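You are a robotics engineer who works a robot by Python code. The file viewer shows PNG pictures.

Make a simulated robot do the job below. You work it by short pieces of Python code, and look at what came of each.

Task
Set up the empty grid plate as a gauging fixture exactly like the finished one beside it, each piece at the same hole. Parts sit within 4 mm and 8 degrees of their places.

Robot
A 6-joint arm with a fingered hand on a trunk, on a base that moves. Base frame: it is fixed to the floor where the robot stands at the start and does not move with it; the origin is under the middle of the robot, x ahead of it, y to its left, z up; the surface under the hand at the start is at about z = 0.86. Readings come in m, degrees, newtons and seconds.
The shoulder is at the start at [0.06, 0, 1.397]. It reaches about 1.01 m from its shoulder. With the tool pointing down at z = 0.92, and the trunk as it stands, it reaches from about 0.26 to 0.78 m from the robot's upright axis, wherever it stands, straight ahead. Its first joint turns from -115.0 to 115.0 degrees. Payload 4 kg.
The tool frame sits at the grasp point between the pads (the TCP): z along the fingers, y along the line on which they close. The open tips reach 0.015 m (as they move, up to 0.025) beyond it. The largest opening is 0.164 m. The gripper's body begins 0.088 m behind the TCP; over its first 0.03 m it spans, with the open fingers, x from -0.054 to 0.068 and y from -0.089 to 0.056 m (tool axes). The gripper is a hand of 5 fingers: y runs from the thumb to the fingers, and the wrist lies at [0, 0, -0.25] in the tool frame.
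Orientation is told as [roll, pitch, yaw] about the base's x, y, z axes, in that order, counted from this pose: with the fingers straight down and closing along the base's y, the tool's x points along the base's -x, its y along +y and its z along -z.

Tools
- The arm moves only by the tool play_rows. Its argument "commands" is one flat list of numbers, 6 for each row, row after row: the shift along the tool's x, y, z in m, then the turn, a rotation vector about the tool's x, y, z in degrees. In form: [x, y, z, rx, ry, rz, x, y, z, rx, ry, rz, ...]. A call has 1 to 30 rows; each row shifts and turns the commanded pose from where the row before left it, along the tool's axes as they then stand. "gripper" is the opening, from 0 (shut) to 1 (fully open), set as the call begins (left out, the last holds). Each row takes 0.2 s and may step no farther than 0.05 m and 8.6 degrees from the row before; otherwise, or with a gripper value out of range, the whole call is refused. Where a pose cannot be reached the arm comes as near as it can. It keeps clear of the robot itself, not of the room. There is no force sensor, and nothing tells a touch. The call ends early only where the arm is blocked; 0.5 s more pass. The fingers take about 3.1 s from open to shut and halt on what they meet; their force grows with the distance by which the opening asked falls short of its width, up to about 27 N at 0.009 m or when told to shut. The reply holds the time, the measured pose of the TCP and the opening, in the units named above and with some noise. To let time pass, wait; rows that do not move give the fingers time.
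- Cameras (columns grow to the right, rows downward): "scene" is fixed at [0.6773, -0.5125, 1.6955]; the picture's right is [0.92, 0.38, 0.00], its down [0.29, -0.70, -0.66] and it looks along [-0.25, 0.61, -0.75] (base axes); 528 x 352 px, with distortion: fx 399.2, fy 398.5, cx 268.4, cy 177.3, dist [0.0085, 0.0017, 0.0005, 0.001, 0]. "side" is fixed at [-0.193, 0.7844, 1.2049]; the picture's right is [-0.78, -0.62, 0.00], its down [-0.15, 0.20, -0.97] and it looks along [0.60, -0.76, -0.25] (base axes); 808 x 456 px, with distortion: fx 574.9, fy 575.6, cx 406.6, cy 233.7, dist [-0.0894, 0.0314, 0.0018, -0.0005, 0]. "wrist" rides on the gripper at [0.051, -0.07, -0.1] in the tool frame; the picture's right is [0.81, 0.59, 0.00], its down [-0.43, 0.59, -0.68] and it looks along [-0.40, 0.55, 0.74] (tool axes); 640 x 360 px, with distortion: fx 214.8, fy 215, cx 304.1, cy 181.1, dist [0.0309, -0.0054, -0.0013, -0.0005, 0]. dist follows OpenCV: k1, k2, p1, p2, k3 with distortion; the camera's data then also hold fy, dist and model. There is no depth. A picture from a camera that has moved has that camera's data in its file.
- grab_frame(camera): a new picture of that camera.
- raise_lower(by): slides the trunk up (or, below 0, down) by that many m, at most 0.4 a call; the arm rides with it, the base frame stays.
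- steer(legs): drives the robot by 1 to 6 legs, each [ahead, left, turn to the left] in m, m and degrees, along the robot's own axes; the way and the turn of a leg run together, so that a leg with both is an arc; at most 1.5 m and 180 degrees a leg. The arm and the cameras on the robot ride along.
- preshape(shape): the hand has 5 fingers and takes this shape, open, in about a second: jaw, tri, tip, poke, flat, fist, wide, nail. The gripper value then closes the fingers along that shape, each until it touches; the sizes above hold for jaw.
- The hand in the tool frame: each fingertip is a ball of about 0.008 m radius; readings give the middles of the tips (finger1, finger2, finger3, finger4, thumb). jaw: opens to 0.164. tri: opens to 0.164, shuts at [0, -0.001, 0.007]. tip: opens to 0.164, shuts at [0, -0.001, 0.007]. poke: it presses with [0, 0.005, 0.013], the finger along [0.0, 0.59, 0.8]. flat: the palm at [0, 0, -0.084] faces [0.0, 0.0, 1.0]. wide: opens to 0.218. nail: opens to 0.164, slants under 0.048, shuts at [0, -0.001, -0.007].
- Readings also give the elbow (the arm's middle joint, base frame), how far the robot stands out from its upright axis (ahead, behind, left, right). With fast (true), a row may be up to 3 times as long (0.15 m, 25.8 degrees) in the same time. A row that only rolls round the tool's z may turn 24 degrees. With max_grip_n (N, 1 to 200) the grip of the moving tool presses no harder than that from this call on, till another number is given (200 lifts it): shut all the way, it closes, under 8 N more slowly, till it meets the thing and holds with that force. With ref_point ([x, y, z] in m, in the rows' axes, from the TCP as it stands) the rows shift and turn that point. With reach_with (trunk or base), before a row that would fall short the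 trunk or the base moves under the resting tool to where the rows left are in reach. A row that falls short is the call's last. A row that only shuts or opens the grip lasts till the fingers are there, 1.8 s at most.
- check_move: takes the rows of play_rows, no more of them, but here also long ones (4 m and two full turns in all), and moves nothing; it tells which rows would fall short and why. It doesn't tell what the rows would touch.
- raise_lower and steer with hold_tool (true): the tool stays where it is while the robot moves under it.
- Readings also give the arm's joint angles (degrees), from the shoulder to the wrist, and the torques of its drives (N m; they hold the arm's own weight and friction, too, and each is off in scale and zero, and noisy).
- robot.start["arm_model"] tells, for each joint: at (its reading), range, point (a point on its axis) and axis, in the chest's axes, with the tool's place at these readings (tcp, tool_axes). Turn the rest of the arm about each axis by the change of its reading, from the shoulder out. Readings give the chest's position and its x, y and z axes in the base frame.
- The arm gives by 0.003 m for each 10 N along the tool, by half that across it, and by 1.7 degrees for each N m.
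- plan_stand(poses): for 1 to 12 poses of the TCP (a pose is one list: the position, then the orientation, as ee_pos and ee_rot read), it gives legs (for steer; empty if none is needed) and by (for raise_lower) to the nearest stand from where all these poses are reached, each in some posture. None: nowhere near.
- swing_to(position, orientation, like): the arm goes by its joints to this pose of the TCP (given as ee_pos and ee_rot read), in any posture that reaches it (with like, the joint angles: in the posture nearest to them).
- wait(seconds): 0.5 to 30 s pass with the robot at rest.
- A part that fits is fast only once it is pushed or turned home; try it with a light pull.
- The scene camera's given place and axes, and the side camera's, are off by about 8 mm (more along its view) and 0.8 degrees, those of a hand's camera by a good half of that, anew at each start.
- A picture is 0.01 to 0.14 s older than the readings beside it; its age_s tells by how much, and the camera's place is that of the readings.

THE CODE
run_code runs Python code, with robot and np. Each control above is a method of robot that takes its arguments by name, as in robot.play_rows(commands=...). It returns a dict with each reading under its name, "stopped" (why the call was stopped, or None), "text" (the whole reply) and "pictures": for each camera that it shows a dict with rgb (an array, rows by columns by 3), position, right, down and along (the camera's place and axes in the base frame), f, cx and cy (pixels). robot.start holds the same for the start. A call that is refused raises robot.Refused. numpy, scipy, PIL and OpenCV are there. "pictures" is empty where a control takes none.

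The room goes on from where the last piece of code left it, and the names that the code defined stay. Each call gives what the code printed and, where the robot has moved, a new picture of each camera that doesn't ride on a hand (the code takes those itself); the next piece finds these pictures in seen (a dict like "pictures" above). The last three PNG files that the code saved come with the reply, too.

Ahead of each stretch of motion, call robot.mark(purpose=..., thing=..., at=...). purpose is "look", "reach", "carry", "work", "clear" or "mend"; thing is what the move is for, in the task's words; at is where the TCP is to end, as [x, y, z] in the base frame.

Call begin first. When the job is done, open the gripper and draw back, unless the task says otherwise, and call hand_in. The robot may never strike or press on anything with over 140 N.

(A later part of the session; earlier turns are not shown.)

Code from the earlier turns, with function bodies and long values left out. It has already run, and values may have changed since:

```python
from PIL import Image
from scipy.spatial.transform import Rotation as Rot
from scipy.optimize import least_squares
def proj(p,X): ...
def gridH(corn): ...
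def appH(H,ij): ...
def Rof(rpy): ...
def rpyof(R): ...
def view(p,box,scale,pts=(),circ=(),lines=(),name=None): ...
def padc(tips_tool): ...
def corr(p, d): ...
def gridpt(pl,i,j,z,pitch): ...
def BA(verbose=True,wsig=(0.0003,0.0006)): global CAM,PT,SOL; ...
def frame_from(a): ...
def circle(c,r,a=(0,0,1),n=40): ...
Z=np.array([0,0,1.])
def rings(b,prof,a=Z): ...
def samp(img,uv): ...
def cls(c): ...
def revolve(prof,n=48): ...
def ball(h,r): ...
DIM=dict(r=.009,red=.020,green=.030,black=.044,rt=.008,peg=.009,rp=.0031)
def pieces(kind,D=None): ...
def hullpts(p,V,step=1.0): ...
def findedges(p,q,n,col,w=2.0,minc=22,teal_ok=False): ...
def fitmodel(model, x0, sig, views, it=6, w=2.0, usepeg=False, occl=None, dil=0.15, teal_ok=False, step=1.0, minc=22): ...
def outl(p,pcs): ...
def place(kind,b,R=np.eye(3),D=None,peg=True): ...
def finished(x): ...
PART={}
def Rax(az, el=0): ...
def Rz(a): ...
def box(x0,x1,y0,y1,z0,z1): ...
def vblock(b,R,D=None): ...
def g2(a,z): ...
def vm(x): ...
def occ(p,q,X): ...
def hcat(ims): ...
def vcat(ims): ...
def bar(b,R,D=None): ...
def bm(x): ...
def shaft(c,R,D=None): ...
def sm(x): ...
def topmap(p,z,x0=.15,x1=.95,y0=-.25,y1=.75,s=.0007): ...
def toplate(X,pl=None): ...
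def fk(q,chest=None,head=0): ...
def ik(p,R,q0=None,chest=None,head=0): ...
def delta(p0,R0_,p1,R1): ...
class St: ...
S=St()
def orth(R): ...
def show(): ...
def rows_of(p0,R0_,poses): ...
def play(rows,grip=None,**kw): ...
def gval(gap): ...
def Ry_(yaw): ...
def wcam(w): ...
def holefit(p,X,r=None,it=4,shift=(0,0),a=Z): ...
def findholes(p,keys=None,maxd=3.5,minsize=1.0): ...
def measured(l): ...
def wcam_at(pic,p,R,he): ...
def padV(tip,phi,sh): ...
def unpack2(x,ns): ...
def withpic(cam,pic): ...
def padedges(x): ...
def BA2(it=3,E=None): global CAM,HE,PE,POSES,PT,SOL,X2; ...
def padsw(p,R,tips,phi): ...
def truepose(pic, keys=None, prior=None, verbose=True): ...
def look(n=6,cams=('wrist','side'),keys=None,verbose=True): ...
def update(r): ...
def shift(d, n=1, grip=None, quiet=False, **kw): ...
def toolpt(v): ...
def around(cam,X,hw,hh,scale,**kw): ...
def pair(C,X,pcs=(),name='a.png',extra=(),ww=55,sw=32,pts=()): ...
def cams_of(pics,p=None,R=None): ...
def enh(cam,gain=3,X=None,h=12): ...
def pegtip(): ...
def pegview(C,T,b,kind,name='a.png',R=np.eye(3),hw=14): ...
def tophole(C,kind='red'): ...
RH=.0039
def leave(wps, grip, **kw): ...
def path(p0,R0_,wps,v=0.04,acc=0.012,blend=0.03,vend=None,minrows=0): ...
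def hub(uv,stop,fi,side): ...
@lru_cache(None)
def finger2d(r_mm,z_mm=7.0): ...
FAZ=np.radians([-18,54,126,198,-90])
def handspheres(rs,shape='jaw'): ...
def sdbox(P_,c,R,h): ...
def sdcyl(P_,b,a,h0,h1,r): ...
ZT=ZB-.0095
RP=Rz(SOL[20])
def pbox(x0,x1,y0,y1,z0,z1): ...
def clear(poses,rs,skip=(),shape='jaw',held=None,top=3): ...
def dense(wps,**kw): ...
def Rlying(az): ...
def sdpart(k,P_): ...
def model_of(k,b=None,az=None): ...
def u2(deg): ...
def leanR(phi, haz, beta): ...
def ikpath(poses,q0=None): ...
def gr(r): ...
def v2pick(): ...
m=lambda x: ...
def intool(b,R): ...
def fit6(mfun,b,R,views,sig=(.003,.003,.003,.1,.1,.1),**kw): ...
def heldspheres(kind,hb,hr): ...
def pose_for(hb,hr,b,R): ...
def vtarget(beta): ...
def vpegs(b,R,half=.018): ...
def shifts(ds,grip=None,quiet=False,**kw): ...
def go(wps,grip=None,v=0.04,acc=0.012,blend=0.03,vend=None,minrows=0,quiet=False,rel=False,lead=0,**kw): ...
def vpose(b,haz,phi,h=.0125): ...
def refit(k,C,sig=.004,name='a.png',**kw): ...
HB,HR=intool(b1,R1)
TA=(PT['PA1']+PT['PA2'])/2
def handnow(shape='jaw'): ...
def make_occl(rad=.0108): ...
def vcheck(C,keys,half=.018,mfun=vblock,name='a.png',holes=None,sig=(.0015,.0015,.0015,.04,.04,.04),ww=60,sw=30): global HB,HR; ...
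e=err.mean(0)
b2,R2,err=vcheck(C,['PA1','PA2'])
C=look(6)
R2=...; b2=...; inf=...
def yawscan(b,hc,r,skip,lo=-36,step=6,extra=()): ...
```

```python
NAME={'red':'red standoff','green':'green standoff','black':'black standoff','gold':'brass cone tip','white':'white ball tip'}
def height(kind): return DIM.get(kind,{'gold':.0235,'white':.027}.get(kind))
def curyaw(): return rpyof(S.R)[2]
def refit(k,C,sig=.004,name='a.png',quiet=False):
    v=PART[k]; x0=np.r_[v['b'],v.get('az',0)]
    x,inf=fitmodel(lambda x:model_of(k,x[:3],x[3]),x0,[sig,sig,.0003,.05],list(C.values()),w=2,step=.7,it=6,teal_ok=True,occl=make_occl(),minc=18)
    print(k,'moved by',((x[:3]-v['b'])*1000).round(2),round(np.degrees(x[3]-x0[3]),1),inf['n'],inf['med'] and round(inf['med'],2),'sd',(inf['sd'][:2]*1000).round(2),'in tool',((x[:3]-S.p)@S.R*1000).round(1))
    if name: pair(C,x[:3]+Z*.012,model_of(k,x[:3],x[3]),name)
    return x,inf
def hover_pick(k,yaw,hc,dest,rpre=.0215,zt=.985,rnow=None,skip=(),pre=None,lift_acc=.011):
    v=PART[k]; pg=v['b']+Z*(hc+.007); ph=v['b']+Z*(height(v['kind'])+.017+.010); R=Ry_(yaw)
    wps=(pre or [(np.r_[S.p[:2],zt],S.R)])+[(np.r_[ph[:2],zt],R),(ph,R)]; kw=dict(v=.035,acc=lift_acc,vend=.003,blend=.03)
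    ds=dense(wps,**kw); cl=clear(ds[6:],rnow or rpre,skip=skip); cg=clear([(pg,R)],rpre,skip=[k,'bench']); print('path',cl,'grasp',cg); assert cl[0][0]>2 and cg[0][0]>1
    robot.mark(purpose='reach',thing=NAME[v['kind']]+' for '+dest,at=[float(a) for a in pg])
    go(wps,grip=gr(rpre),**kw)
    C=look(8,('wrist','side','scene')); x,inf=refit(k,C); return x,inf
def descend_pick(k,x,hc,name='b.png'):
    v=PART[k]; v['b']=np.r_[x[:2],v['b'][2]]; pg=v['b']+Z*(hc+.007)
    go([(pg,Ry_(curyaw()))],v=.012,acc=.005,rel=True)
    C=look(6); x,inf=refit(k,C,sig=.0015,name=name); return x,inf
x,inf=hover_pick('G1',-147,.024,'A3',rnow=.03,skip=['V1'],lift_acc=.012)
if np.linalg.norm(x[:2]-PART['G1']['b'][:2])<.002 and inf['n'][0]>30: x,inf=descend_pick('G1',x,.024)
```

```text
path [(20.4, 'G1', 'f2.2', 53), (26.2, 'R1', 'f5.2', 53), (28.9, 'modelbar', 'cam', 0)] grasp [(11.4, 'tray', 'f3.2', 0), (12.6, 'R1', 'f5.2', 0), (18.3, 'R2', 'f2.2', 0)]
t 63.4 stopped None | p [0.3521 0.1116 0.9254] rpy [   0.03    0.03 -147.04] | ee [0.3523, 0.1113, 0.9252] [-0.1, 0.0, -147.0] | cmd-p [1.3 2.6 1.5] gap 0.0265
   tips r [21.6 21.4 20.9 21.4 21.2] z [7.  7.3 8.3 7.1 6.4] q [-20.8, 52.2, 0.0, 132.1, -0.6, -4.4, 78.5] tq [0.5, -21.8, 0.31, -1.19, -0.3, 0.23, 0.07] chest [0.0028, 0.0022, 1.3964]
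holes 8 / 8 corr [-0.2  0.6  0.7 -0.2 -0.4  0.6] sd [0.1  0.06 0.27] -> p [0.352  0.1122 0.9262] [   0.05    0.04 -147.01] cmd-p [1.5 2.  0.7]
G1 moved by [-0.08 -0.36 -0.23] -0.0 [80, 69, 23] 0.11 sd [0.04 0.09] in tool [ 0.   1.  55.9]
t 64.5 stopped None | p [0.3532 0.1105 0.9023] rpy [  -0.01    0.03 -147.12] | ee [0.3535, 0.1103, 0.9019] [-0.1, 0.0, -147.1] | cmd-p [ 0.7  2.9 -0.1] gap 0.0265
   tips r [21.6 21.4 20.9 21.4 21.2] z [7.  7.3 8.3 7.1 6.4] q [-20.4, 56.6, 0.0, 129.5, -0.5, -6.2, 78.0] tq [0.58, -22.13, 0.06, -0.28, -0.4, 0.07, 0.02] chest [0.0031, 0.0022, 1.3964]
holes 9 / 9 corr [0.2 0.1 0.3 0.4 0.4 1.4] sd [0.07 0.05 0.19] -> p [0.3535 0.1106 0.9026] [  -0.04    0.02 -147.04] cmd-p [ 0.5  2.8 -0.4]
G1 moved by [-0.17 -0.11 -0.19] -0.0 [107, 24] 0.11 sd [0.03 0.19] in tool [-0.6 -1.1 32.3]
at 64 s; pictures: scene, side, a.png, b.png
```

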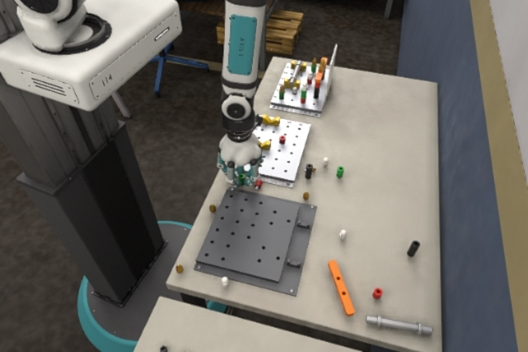

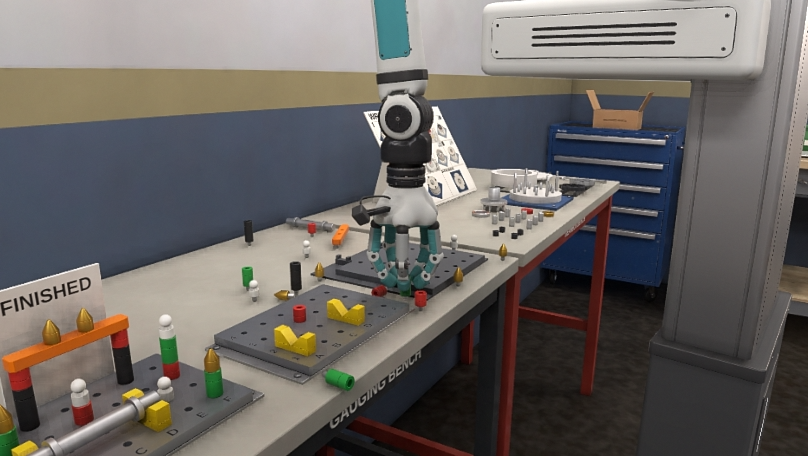

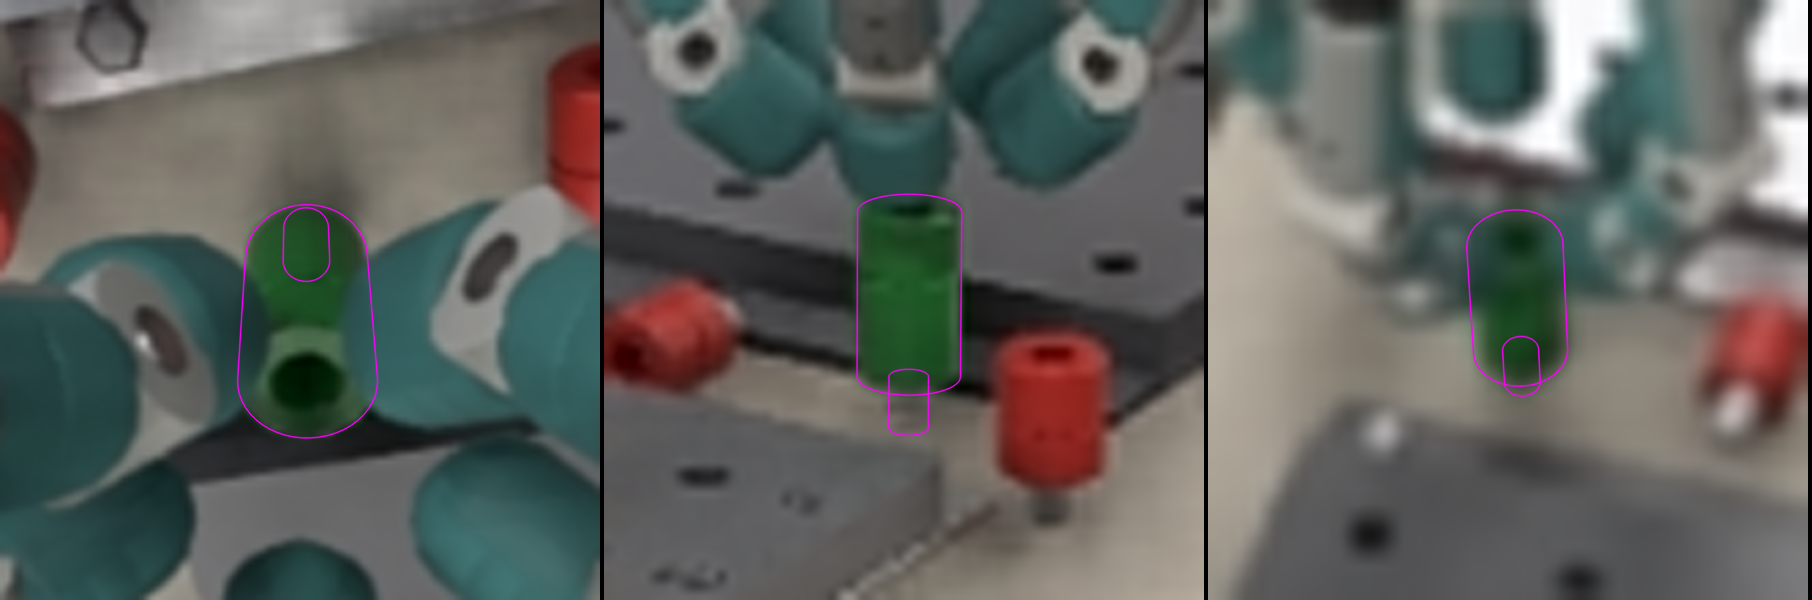

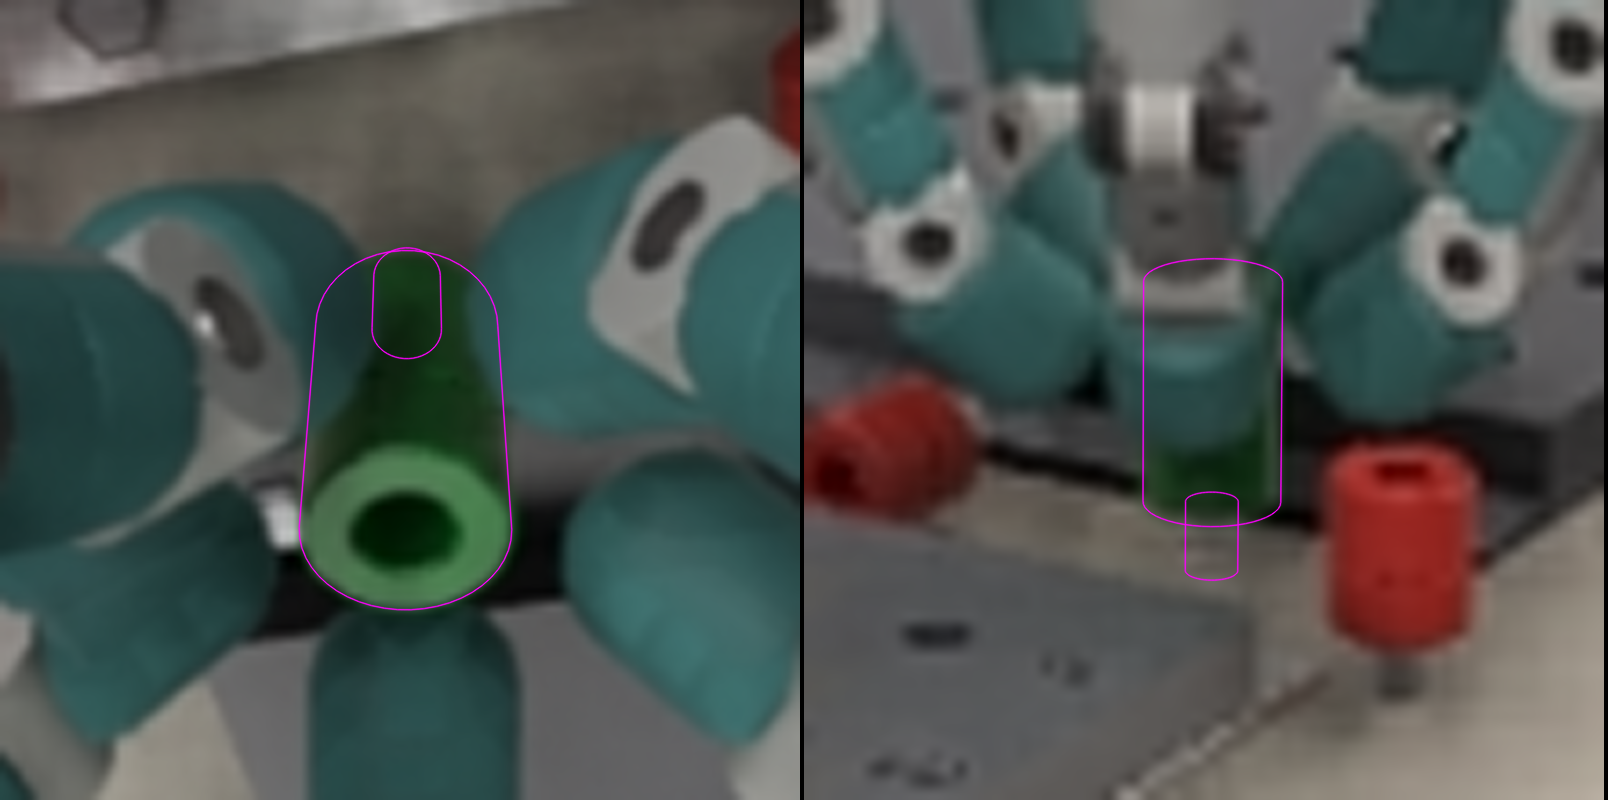

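```python
def grip_part(k,x,hc,N=10):
    global HB,HR,HK
    d=x[:3]+Z*(hc+.007)-S.p; d[2]=PART[k]['b'][2]+hc+.007-S.p[2]
    if np.linalg.norm(d[:2])>.0006 or abs(d[2])>.0012: shifts([d],quiet=True)
    play([0.]*6,grip=0.0,max_grip_n=N); show()
    HK=k; HB=np.array([0,0,S.p[2]-PART[k]['b'][2]-.0008]); HR=np.diag([-1.,1,-1])
def heldfit(C,tilt_sig=.03,zsig=.001,xy_sig=.0004,ring=None):
    global HB,HR
    kind=PART[HK]['kind']; ring=np.array([0,0,.006]) if ring is None else ring; hc0=np.linalg.norm(HB-ring)
    a0=S.R@HR[:,2]; e,f,_=frame_from(a0); c0=toolpt(ring)
    def pose(x):
        a=a0+x[3]*e+x[4]*f; a/=np.linalg.norm(a); return c0+x[0]*e+x[1]*f-a*(hc0+x[2]),np.array(frame_from(a)).T
    def m(x):
        b,R=pose(x); return place(kind,b,R)
    views=list(C.values()); sig=np.array([xy_sig,xy_sig,zsig,tilt_sig,tilt_sig])
    x,inf=fitmodel(m,np.zeros(5),sig,views,w=1.8,it=6,step=.7,teal_ok=True,occl=make_occl(),minc=14)
    if kind in('red','green','black') and 'wrist' in C:
        b,R=pose(x); hf=holefit(C['wrist'],b+R[:,2]*DIM[kind],.0041,a=R[:,2])
        if hf is not None:
            x1=x.copy(); sdv=inf['sd']*2.5
            def res(y):
                b,R=pose(y); r=[(proj(C['wrist'],b+R[:,2]*DIM[kind])[0]-hf[0])/.15,y/sig]; pc=m(y)
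                for vi,pi,i0,i1,f_,q,n in inf['E']:
                    V=pc[pi][1]; r.append((((proj(views[vi],V[i0]*(1-f_[:,None])+V[i1]*f_[:,None])-q)*n).sum(1)+inf['dil'][vi])/.8)
                return np.concatenate(r)
            x=least_squares(res,x,x_scale=sig,loss='soft_l1').x
    b,R=pose(x); HB,HR=intool(b,R)
    print('held: base in tool',(HB*1000).round(2),'tilt',np.degrees(R[:2,2]).round(1),inf['n'],inf['med'] and round(inf['med'],2),'sd',(inf['sd']*1000).round(1)); return b,R
def pegview(C,T,b,kind,name='a.png',R=np.eye(3),hw=20,under=()):
    X=T+Z*.012; e=enh(C['side'],X=T+Z*.006); top=b+R[:,2]*DIM.get(kind,.012); pcs=place(kind,b,R)+list(under)
    Image.fromarray(hcat([around(e,X,hw,hw,300/hw),around(C['side'],X,hw,hw,300/hw,lines=outl(e,pcs)+[circle(T,RH)]),around(C['wrist'],(top+b)/2,36,36,600/72,lines=outl(C['wrist'],pcs)+[circle(top,RH,R[:,2]),circle(T,RH)])])).save(name)
def carry_to(T,yaw,dest,zt=.985,gap=.005,skip=(),r=.015):
    kind=PART[HK]['kind']; R=Ry_(yaw); pp=T+Z*(.0095+gap)-R@HB
    wps=[(np.r_[S.p[:2],max(zt,S.p[2]+.03)],S.R),(np.r_[pp[:2],max(zt,pp[2]+.03)],R),(pp,R)]; kw=dict(v=.035,acc=.010,vend=.003,blend=.03)
    ds=dense(wps,**kw); cl=clear(ds[4:],r,skip=[HK]+list(skip),held=heldspheres(kind,HB,HR)); print('path',cl); assert cl[0][0]>1.5
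    robot.mark(purpose='carry',thing=NAME[kind]+' to '+dest,at=[float(a) for a in pp-Z*(.0095+gap)])
    go(wps,**kw); return check_peg(T)
def check_peg(T,name='a.png',cams=('wrist','side','scene'),**kw):
    global C
    C=look(8,cams); b,R=heldfit(C,**kw); tip=b-R[:,2]*.0095; print('tip-hole',((tip-T)*1000).round(2))
    pegview(C,T,b,PART[HK]['kind'],name,R); return b,R,tip-T
grip_part('G1',x,.024)
T=PT['PA3']; b,R,e=carry_to(T,26-216,'A3')
```

```text
t 66.1 stopped None | p [0.3514 0.1101 0.9004] rpy [  -0.      0.02 -147.05] | ee [0.3522, 0.1105, 0.8996] [-0.1, 0.0, -147.0] | cmd-p [1.5 3.9 0.7] gap 0.0127
   tips r [14.7 13.9 14.8 13.  13.7] z [5.2 6.2 6.6 7.1 6.7] q [-20.6, 56.8, 0.0, 129.5, -0.5, -6.4, 78.1] tq [0.23, -22.21, 0.26, -0.35, -0.36, 0.06, 0.02] chest [0.003, 0.0022, 1.3963]
path [(4.9, 'plate', 'held', 59), (9.3, 'V1', 'f3.2', 59), (15.0, 'bench', 'held', 0)]
t 69.9 stopped None | p [0.3844 0.3693 0.921 ] rpy [ -0.17  -0.1  170.17] | ee [0.3853, 0.3691, 0.9203] [-0.2, -0.1, 170.2] | cmd-p [ 1.8  2.2 -1. ] gap 0.0137
   tips r [13.3 15.  14.  12.7 12.7] z [5.4 5.5 6.  6.3 6.1] q [-48.5, 59.4, 0.0, 102.2, 0.9, 18.1, 147.4] tq [0.12, -28.75, -0.24, -5.34, -0.32, -0.05, -0.06] chest [0.0007, 0.0028, 1.3962]
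holes 16 / 16 corr [ 0.7 -0.2  0.   1.8  1.1  0.2] sd [0.06 0.04 0.05] -> p [0.3851 0.3691 0.921 ] [ -0.26  -0.18 170.18] cmd-p [ 1.1  2.4 -1.1]
held: base in tool [ 0.78  0.19 29.97] tilt [-1.6 -1.3] [79, 39, 0] 0.12 sd [ 0.2  0.2  0.1  8.8 16.8]
tip-hole [0.66 0.18 4.6 ]
at 70 s; pictures: scene, side, a.png
```

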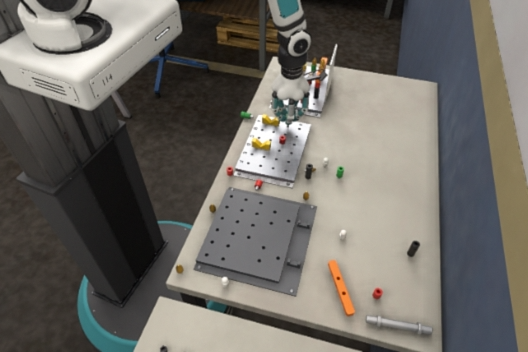

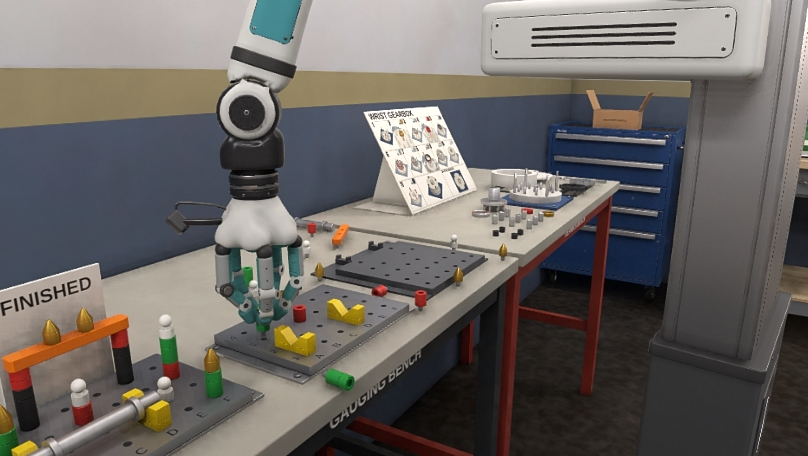

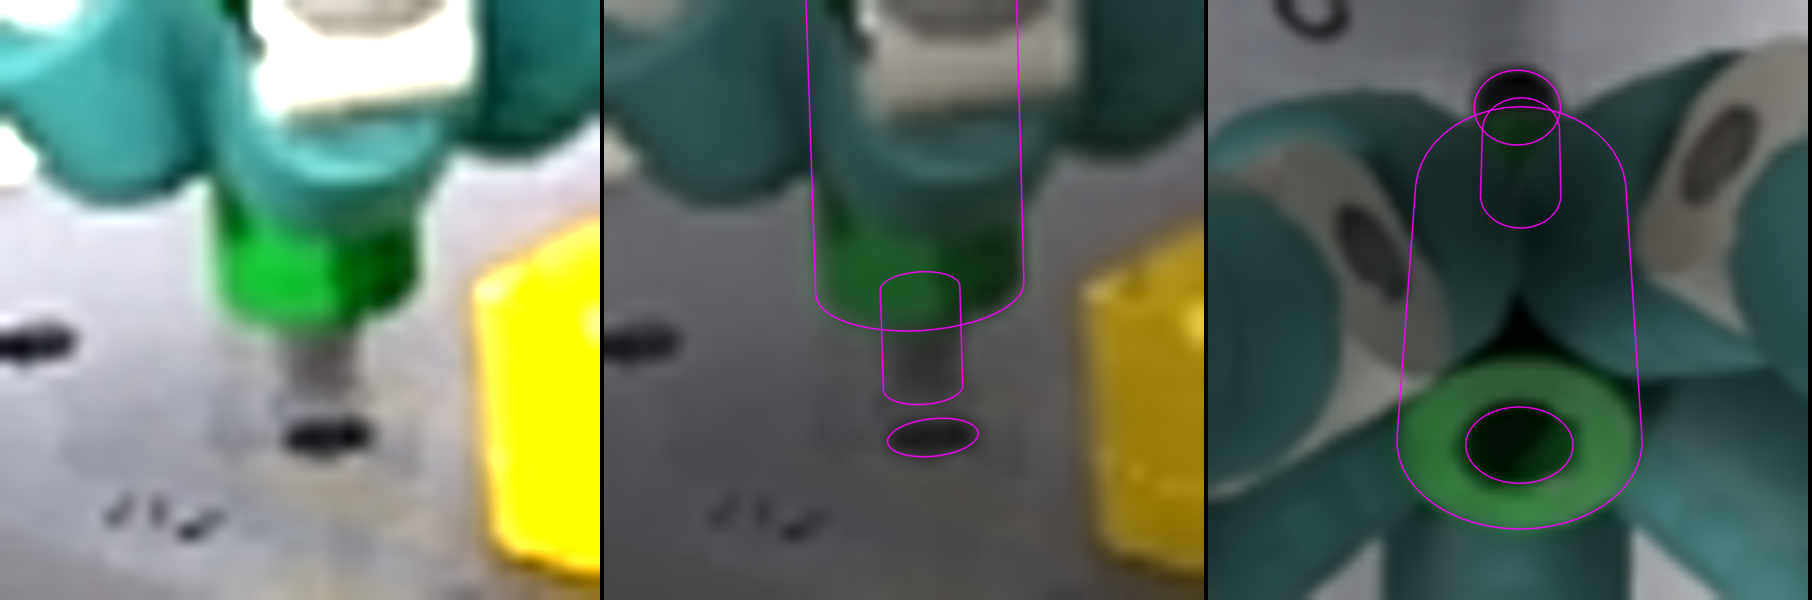

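```python
def insert(e,left=0.0,dest=''):
    down=e[2]+.0095-left; robot.mark(purpose='work',thing='seat the '+NAME[PART[HK]['kind']]+' in '+dest,at=[float(a) for a in S.p-[e[0],e[1],down]])
    first=max(0,e[2]-.002); n=max(2,int(np.ceil((down-first)/.004)))
    shifts([[-e[0],-e[1],-first]]+[[0,0,-(down-first)/n]]*n)
print(clear([(S.p-[e[0],e[1],e[2]+.0075],S.R)],.0205,skip=['G1']))
insert(e,.002,'A3')
b,R,e=check_peg(T,cams=('wrist','side'))
```

```text
[(0.2, 'V1', 'f3.2', 0), (15.3, 'plate', 'f2.2', 0), (25.0, 'R3', 'f2.2', 0)]
t 71.0 stopped None | p [0.383  0.3683 0.9075] rpy [ -0.2   -0.12 170.13] | ee [0.3824, 0.3682, 0.907] [-0.2, -0.1, 170.2] | cmd-p [2.5 2.9 0.3] gap 0.0139
   tips r [13.9 15.3 14.1 12.7 12.7] z [5.7 6.6 6.9 6.3 6.1] q [-48.5, 61.2, 0.0, 101.2, 0.9, 17.3, 147.3] tq [-0.08, -28.77, 0.09, -4.77, -0.41, 0.11, 0.08] chest [0.0008, 0.0027, 1.3962]
holes 6 / 6 corr [1.6 0.1 1.1 1.7 0.6 1.8] sd [0.07 0.05 0.06] -> p [0.3846 0.3684 0.9086] [ -0.29  -0.17 170.23] cmd-p [ 0.9  2.8 -0.8]
held: base in tool [ 0.49 -0.42 29.79] tilt [-1.5 -2.8] [76, 38] 0.1 sd [ 0.1  0.1  0.1  7.9 12.6]
tip-hole [-0.05  0.43 -7.59]
at 71 s; pictures: scene, side, a.png
```

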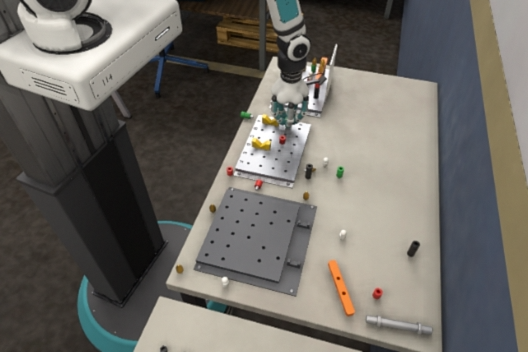

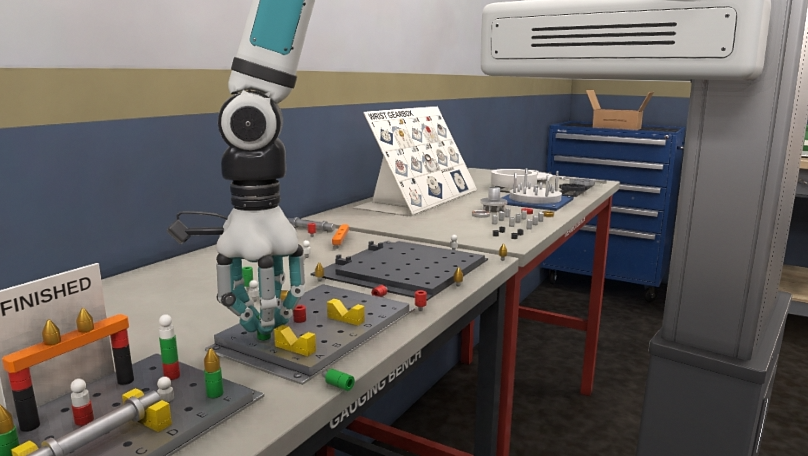

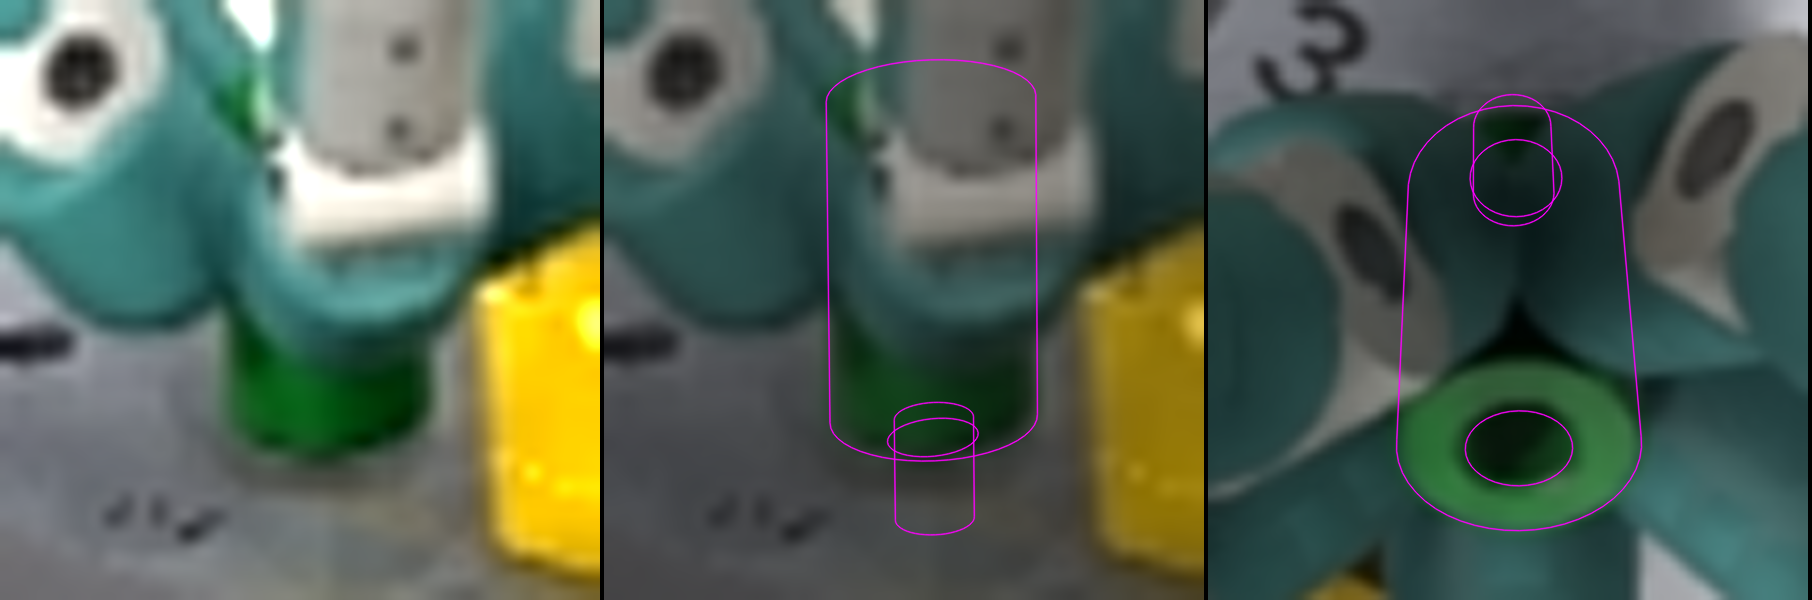

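```python
def release(T,r=.0205,under=()):
    global C
    kind=PART[HK]['kind']; robot.mark(purpose='clear',thing=NAME[kind],at=[float(a) for a in S.p+[0,0,.04]])
    play([0.]*6,grip=gr(r)); show(); C=look(6)
    b,R,inf=fit6(lambda b,R:place(kind,b,R),T,np.eye(3),list(C.values()),sig=(.0005,.0005,.002,.03,.03,.001),w=1.8,it=5,step=.7,teal_ok=True,occl=make_occl(),minc=14)
    print('seat error',((b-T)*1000).round(2),'tilt',np.degrees(R[:2,2]).round(1),inf['n']); pair(C,T+Z*.012,place(kind,T)+list(under),'c.png')
    PART[HK].update(b=np.array(T),lying=False,done=True); return b,R
b,R=release(T)
def pinchpose(pin,haz,lean,phi,r=.0275):
    R=leanR(phi,haz,lean); return pin-R@(u2(phi)*r*.809+Z*.007),R
v=PART['R2']; az=np.degrees(v['az'])
for s in(.005,.008):
  for hz_ in(.010,.0115):
    for al in(15,20,25,30,35,40):
        pin=v['b']+u2(az)*s; pin[2]=ZT+hz_; p,R=pinchpose(pin,az,al,162)
        print(s,hz_,al,clear([(p,R)],.032,skip=['R2'],top=3),clear([(p,R)],.0275,skip=['R2'],top=1))
```

```text
t 72.4 stopped None | p [0.3829 0.3682 0.9076] rpy [ -0.2   -0.12 170.12] | ee [0.3823, 0.3681, 0.9071] [-0.2, -0.1, 170.2] | cmd-p [2.6 3.  0.2] gap 0.0246
   tips r [19.4 19.5 20.5 20.7 20.1] z [6.1 5.5 7.5 6.6 5.8] q [-48.5, 61.2, 0.0, 101.3, 0.9, 17.3, 147.4] tq [-0.14, -28.65, 0.13, -5.28, -0.33, 0.17, 0.07] chest [0.0007, 0.0027, 1.3962]
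holes 6 / 7 corr [ 1.6  0.1  1.1  2.  -0.4  1.5] sd [0.06 0.06 0.06] -> p [0.3845 0.3683 0.9088] [ -0.32  -0.11 170.21] cmd-p [ 1.1  2.9 -0.9]
seat error [-0.36 -0.58 -0.4 ] tilt [0.2 0.3] [90, 47]
0.005 0.01 15 [(-2.9, 'tray', 'f5.2', 0), (-0.7, 'bench', 'f3.2', 0), (4.4, 'flange', 'f3.2', 0)] [(-1.7, 'tray', 'f5.2', 0)]
0.005 0.01 20 [(-1.1, 'bench', 'f3.2', 0), (-0.6, 'tray', 'f5.2', 0), (3.3, 'flange', 'f3.2', 0)] [(0.2, 'bench', 'f3.2', 0)]
0.005 0.01 25 [(-1.4, 'bench', 'f3.2', 0), (2.0, 'flange', 'f3.2', 0), (2.0, 'tray', 'f5.2', 0)] [(0.1, 'bench', 'f3.2', 0)]
0.005 0.01 30 [(-1.8, 'bench', 'f3.2', 0), (-0.6, 'plate', 'f3.1', 0), (0.4, 'flange', 'f3.2', 0)] [(0.0, 'bench', 'f3.2', 0)]
0.005 0.01 35 [(-3.5, 'plate', 'f3.1', 0), (-2.1, 'bench', 'f3.2', 0), (-1.2, 'flange', 'f3.2', 0)] [(-0.6, 'plate', 'f3.1', 0)]
0.005 0.01 40 [(-6.2, 'plate', 'f3.1', 0), (-2.7, 'flange', 'f3.2', 0), (-2.5, 'bench', 'f3.2', 0)] [(-3.0, 'plate', 'f3.1', 0)]
0.005 0.0115 15 [(-2.0, 'tray', 'f5.2', 0), (0.8, 'bench', 'f3.2', 0), (5.6, 'flange', 'f3.2', 0)] [(-1.1, 'tray', 'f5.2', 0)]
0.005 0.0115 20 [(0.4, 'bench', 'f3.2', 0), (0.4, 'tray', 'f5.2', 0), (4.5, 'flange', 'f3.2', 0)] [(1.1, 'tray', 'f5.2', 0)]
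0.005 0.0115 25 [(0.1, 'bench', 'f3.2', 0), (3.0, 'plate', 'f3.1', 0), (3.1, 'tray', 'f5.2', 0)] [(1.6, 'bench', 'f3.2', 0)]
0.005 0.0115 30 [(-0.3, 'bench', 'f3.2', 0), (0.7, 'plate', 'f3.1', 0), (1.9, 'flange', 'f3.2', 0)] [(1.5, 'bench', 'f3.2', 0)]
0.005 0.0115 35 [(-2.3, 'plate', 'f3.1', 0), (-0.6, 'bench', 'f3.2', 0), (0.3, 'flange', 'f3.2', 0)] [(0.5, 'plate', 'f3.1', 0)]
0.005 0.0115 40 [(-5.1, 'plate', 'f3.1', 0), (-1.3, 'flange', 'f3.2', 0), (-1.0, 'bench', 'f3.2', 0)] [(-2.1, 'plate', 'f3.1', 0)]
0.008 0.01 15 [(-0.7, 'bench', 'f3.2', 0), (-0.4, 'tray', 'f1.2', 0), (2.9, 'flange', 'f3.2', 0)] [(-1.5, 'tray', 'f1.2', 0)]
0.008 0.01 20 [(-1.1, 'bench', 'f3.2', 0), (1.7, 'flange', 'f3.2', 0), (1.8, 'tray', 'f5.2', 0)] [(0.2, 'bench', 'f3.2', 0)]
0.008 0.01 25 [(-1.4, 'bench', 'f3.2', 0), (-0.3, 'plate', 'f3.1', 0), (0.6, 'flange', 'f3.2', 0)] [(0.1, 'bench', 'f3.2', 0)]
0.008 0.01 30 [(-2.3, 'plate', 'f3.1', 0), (-1.8, 'bench', 'f3.2', 0), (-0.5, 'flange', 'f3.2', 0)] [(0.0, 'bench', 'f3.2', 0)]
0.008 0.01 35 [(-4.7, 'plate', 'f3.1', 0), (-2.1, 'bench', 'f3.2', 0), (-1.5, 'flange', 'f3.2', 0)] [(-2.4, 'plate', 'f3.1', 0)]
0.008 0.01 40 [(-7.6, 'plate', 'f3.1', 0), (-3.1, 'flange', 'f3.2', 0), (-2.5, 'bench', 'f3.2', 0)] [(-5.2, 'plate', 'f3.1', 0)]
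0.008 0.0115 15 [(0.5, 'tray', 'f5.2', 0), (0.8, 'bench', 'f3.2', 0), (4.1, 'flange', 'f3.2', 0)] [(-0.0, 'tray', 'f1.2', 0)]
0.008 0.0115 20 [(0.4, 'bench', 'f3.2', 0), (2.7, 'tray', 'f5.2', 0), (2.9, 'plate', 'f3.2', 0)] [(1.7, 'bench', 'f3.2', 0)]
0.008 0.0115 25 [(0.1, 'bench', 'f3.2', 0), (0.7, 'plate', 'f3.1', 0), (2.0, 'flange', 'f3.2', 0)] [(1.6, 'bench', 'f3.2', 0)]
0.008 0.0115 30 [(-1.5, 'plate', 'f3.1', 0), (-0.3, 'bench', 'f3.2', 0), (0.9, 'flange', 'f3.2', 0)] [(1.5, 'bench', 'f3.2', 0)]
0.008 0.0115 35 [(-3.3, 'plate', 'f3.1', 0), (-0.6, 'bench', 'f3.2', 0), (-0.2, 'flange', 'f3.2', 0)] [(-1.0, 'plate', 'f3.1', 0)]
0.008 0.0115 40 [(-6.1, 'plate', 'f3.1', 0), (-1.6, 'flange', 'f3.2', 0), (-1.0, 'bench', 'f3.2', 0)] [(-3.9, 'plate', 'f3.1', 0)]
at 72 s; pictures: scene, side, c.png
```

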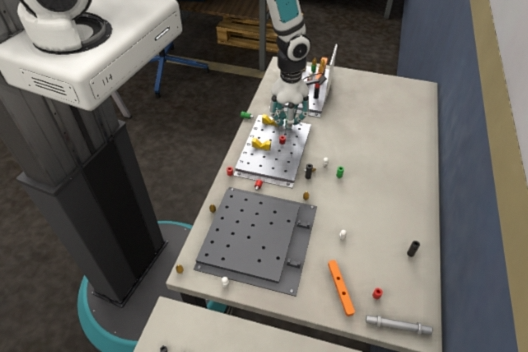

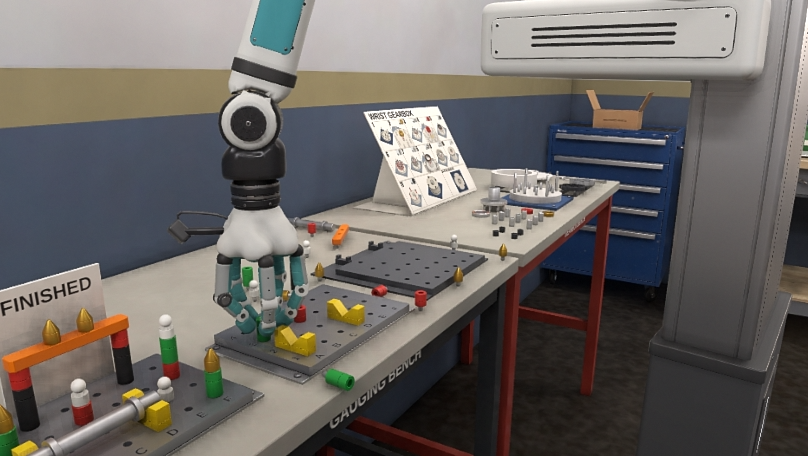

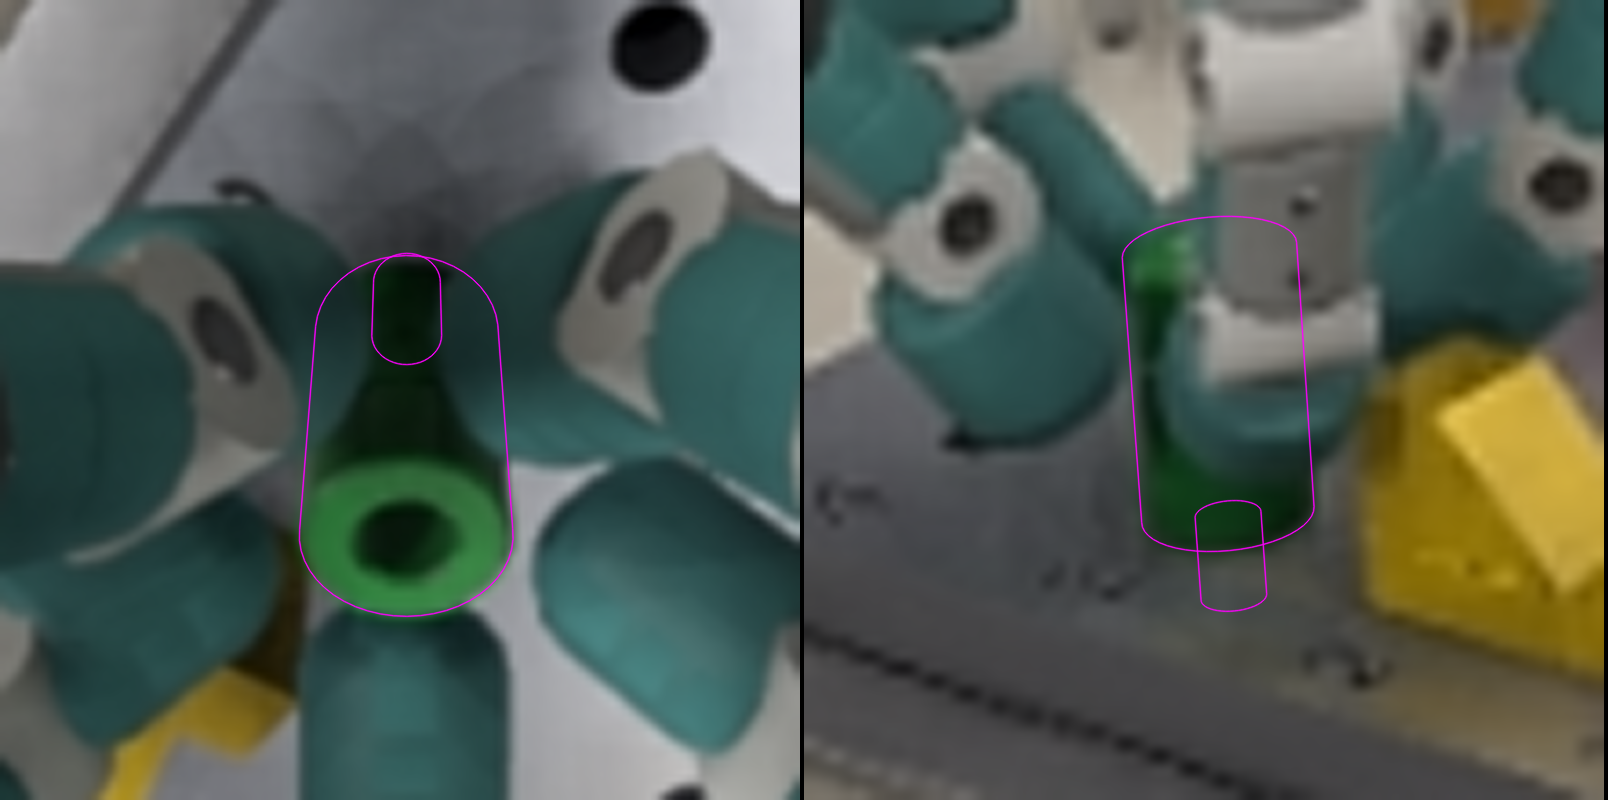

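```python
print('pick K1',yawscan(PART['K1']['b'],.032,.0215,['K1']))
print('place B4',yawscan(PT['PB4'],.032,.0205,['K1','plate']))
x,inf=hover_pick('K1',-160,.032,'B4',zt=.975,skip=['G1'])
if np.linalg.norm(x[:2]-PART['K1']['b'][:2])<.002 and inf['n'][0]>30: x,inf=descend_pick('K1',x,.032)
```

```text
pick K1 [(-36, 17.3, 'C2'), (-30, 17.1, 'C2'), (-24, 17.0, 'C2'), (-18, 16.9, 'C2'), (-12, 17.0, 'C2'), (-6, 17.3, 'C2'), (0, 17.8, 'C2'), (6, 18.6, 'C2'), (12, 19.2, 'C2'), (18, 18.5, 'C2'), (24, 18.0, 'C2'), (30, 17.6, 'C2')]
place B4 [(-36, 8.7, 'G1'), (-30, 10.7, 'G1'), (-24, 13.1, 'G1'), (-18, 14.9, 'G1'), (-12, 12.3, 'G1'), (-6, 10.1, 'G1'), (0, 8.2, 'G1'), (6, 6.8, 'G1'), (12, 6.0, 'G1'), (18, 5.8, 'G1'), (24, 6.2, 'G1'), (30, 7.2, 'G1')]
path [(14.7, 'K1', 'f2.2', 45), (18.0, 'V1', 'f4.2', 0), (37.5, 'modelbar', 'cam', 0)] grasp [(16.9, 'C2', 'f5.2', 0), (18.7, 'plate', 'f4.2', 0), (30.8, 'flange', 'f4.2', 0)]
t 75.3 stopped None | p [0.5074 0.206  0.9412] rpy [  -0.38   -0.28 -160.17] | ee [0.5084, 0.2065, 0.9406] [-0.4, -0.3, -160.2] | cmd-p [2.4 1.8 0.7] gap 0.0271
   tips r [20.4 22.  20.8 20.9 20.6] z [6.9 6.9 7.1 7.1 5.5] q [-24.4, 56.7, 0.0, 103.2, 1.3, 20.2, 93.4] tq [0.03, -28.43, 0.05, -5.91, -0.42, -0.03, 0.12] chest [0.0022, 0.0025, 1.397]
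holes 23 / 23 corr [ 1.  -0.1  0.7  1.   0.1 -0.1] sd [0.07 0.06 0.12] -> p [0.5084 0.206  0.9419] [  -0.43   -0.27 -160.17] cmd-p [1.4 1.9 0. ]
K1 moved by [-0.08  0.   -0.05] 0.0 [105, 102, 39] 0.07 sd [0.03 0.05] in tool [ 0.6  1.3 70.9]
t 76.6 stopped None | p [0.5078 0.205  0.91  ] rpy [   0.16    0.11 -160.16] | ee [0.5083, 0.2057, 0.9095] [0.2, 0.1, -160.1] | cmd-p [2.6 2.2 0. ] gap 0.0271
   tips r [20.4 22.  20.8 20.9 20.6] z [6.9 6.9 7.1 7.1 5.5] q [-24.6, 61.1, 0.0, 100.9, -0.4, 17.8, 95.1] tq [0.32, -29.63, 0.15, -4.94, -0.36, 0.03, 0.03] chest [0.0024, 0.0026, 1.397]
holes 20 / 20 corr [ 0.4 -0.3  0.6  0.9  0.5  0.3] sd [0.08 0.05 0.12] -> p [0.5082 0.2047 0.9106] [   0.11    0.11 -160.14] cmd-p [ 2.2  2.4 -0.6]
K1 moved by [0.05 0.03 0.11] -0.0 [98, 60] 0.1 sd [0.03 0.07] in tool [ 0.8 -0.5 39.5]
at 77 s; pictures: scene, side, a.png, b.png
```

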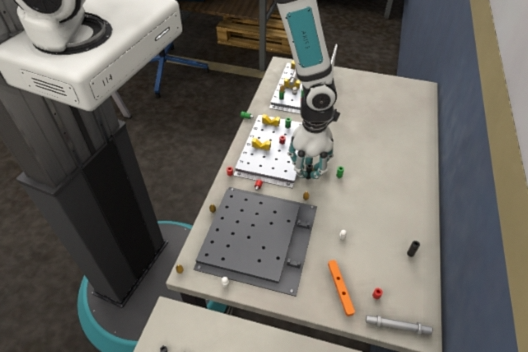

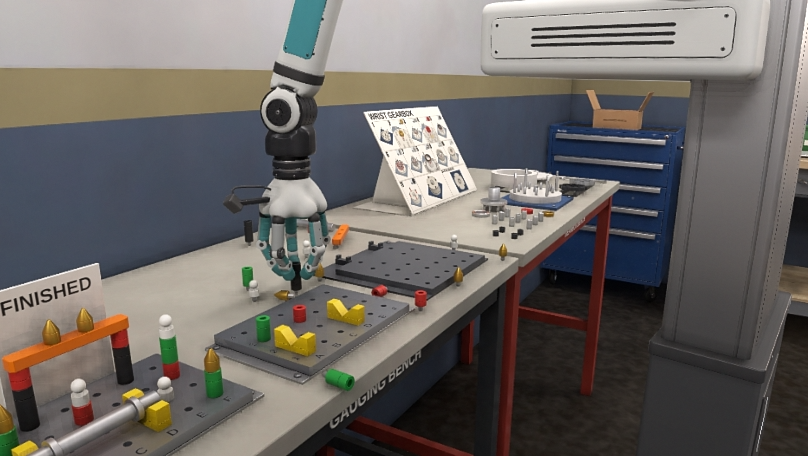

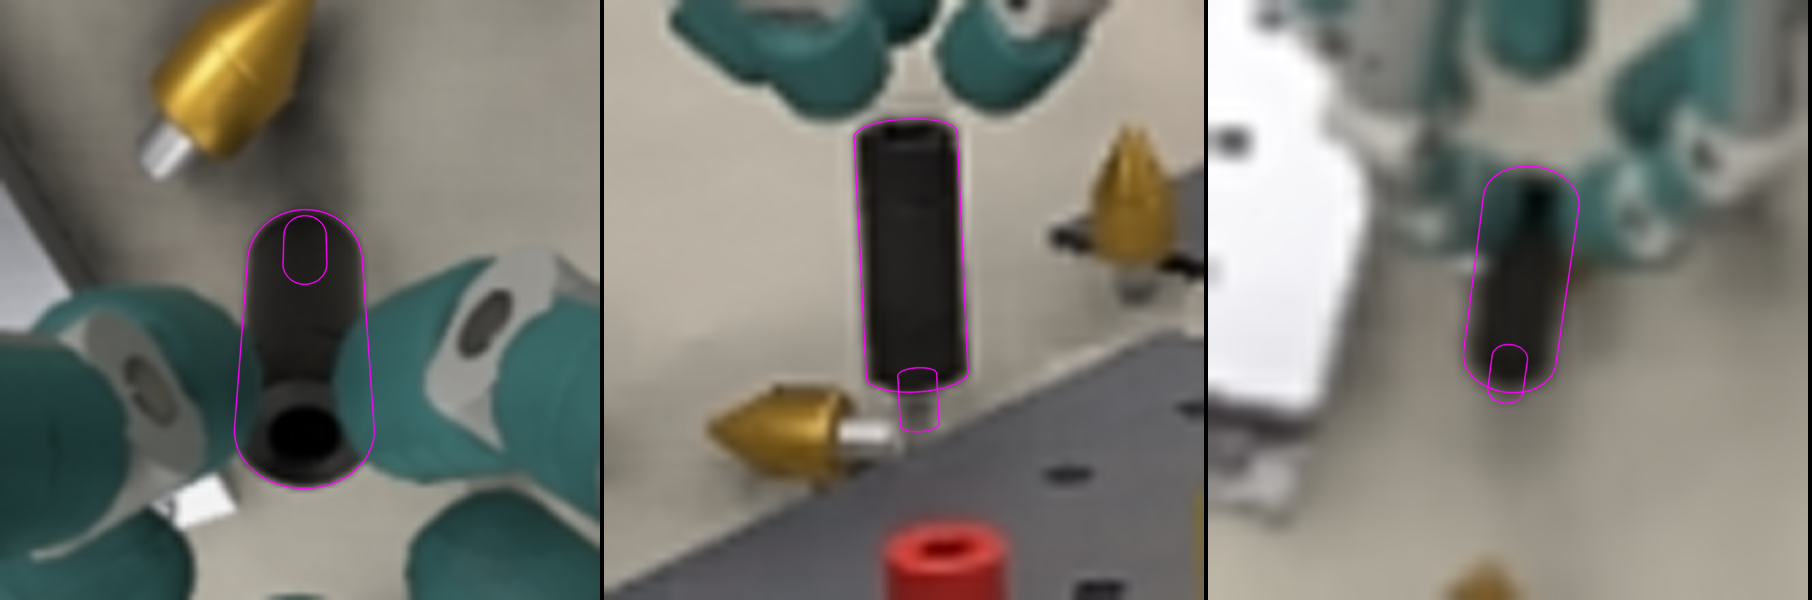

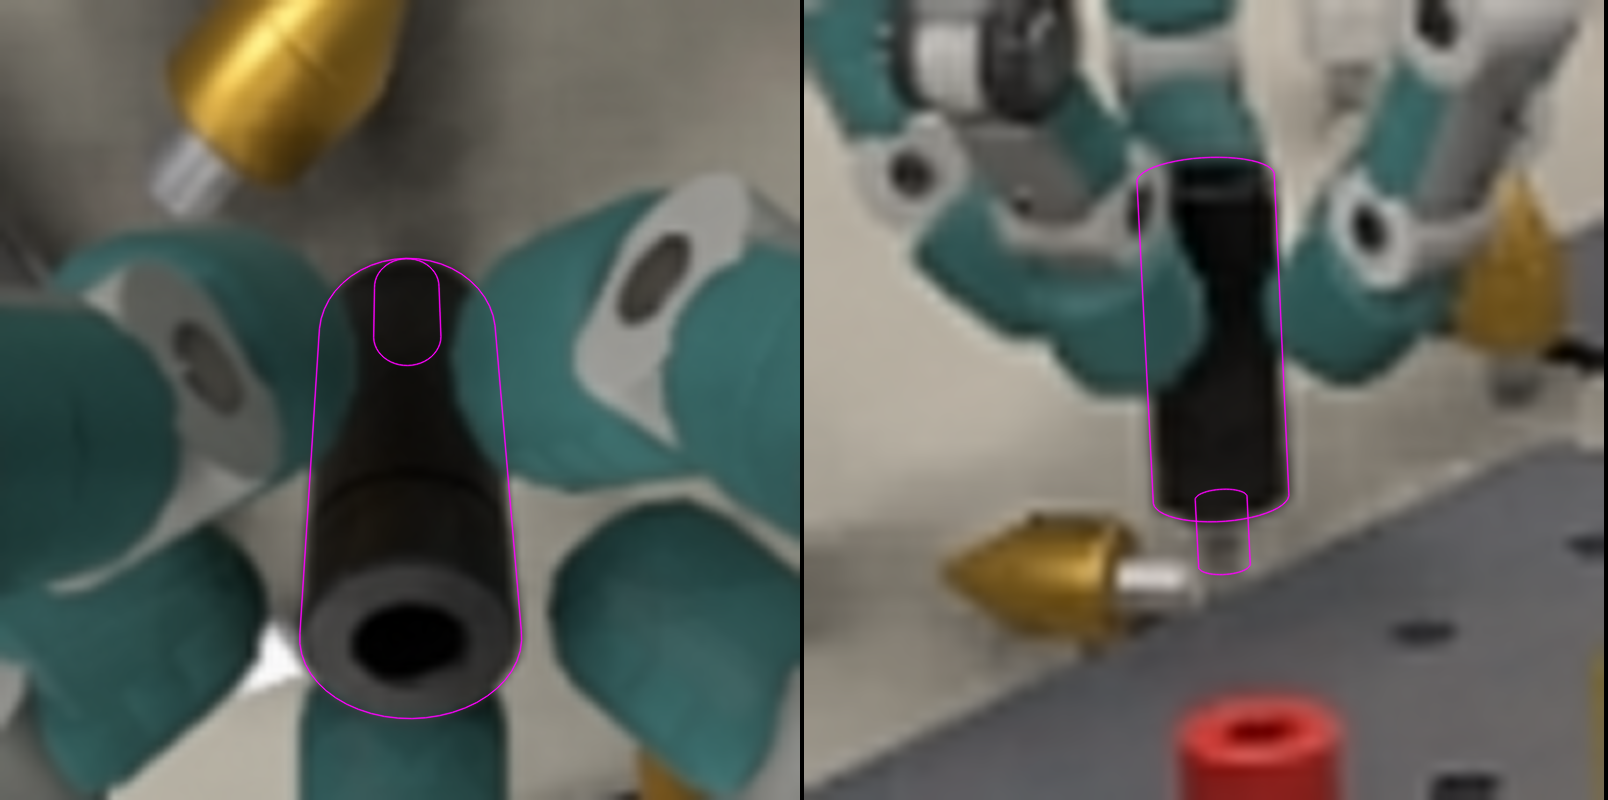

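```python
def grip_part(k,x,hc,N=10,tol=.0007):
    global HB,HR,HK
    d=x[:3]+Z*(hc+.007)-S.p; d[2]=PART[k]['b'][2]+hc+.007-S.p[2]
    if np.linalg.norm(d[:2])>tol or abs(d[2])>.0015: shifts([d],quiet=True)
    play([0.]*6,grip=0.0,max_grip_n=N); show()
    HK=k; HB=np.array([0,0,S.p[2]-PART[k]['b'][2]-.0005]); HR=np.diag([-1.,1,-1])
grip_part('K1',x,.032,tol=.0011)
T=PT['PB4']; b,R,e=carry_to(T,-162,'B4',zt=.975)
```

```text
t 78.0 stopped None | p [0.5077 0.2049 0.9103] rpy [   0.16    0.18 -160.21] | ee [0.5082, 0.2057, 0.9098] [0.2, 0.2, -160.2] | cmd-p [ 2.8  2.2 -0.2] gap 0.0142
   tips r [13.9 13.6 13.3 13.7 14.7] z [7.1 6.  5.6 7.3 6.3] q [-24.6, 61.0, 0.0, 101.0, -0.4, 17.7, 95.1] tq [0.18, -29.7, 0.12, -5.09, -0.37, 0.07, 0.08] chest [0.0022, 0.0025, 1.3969]
path [(4.9, 'plate', 'held', 43), (14.7, 'bench', 'held', 0), (17.6, 'flange', 'held', 43)]
t 80.7 stopped None | p [0.4251 0.3379 0.9297] rpy [  -0.07   -0.09 -162.02] | ee [0.4258, 0.3382, 0.9296] [-0.1, -0.1, -162.0] | cmd-p [ 1.8  3.  -0. ] gap 0.0139
   tips r [13.9 13.6 13.3 13.7 14.7] z [7.1 6.  5.6 7.3 6.3] q [-42.6, 58.5, 0.0, 101.7, 0.6, 19.8, 114.1] tq [0.59, -29.24, 0.27, -5.93, -0.35, -0.01, 0.03] chest [0.0024, 0.003, 1.3976]
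holes 6 / 6 corr [ 0.3 -0.2  0.7  0.4  1.2 -0. ] sd [0.11 0.11 0.36] -> p [0.4254 0.3377 0.9303] [  -0.12   -0.15 -162.03] cmd-p [ 1.5  3.2 -0.7]
held: base in tool [ 0.72 -0.57 39.1 ] tilt [-0.5 -1.3] [72, 55, 34] 0.15 sd [0.1 0.1 0.1 5.1 2.7]
tip-hole [-0.19  0.37  4.8 ]
at 81 s; pictures: scene, side, a.png
```

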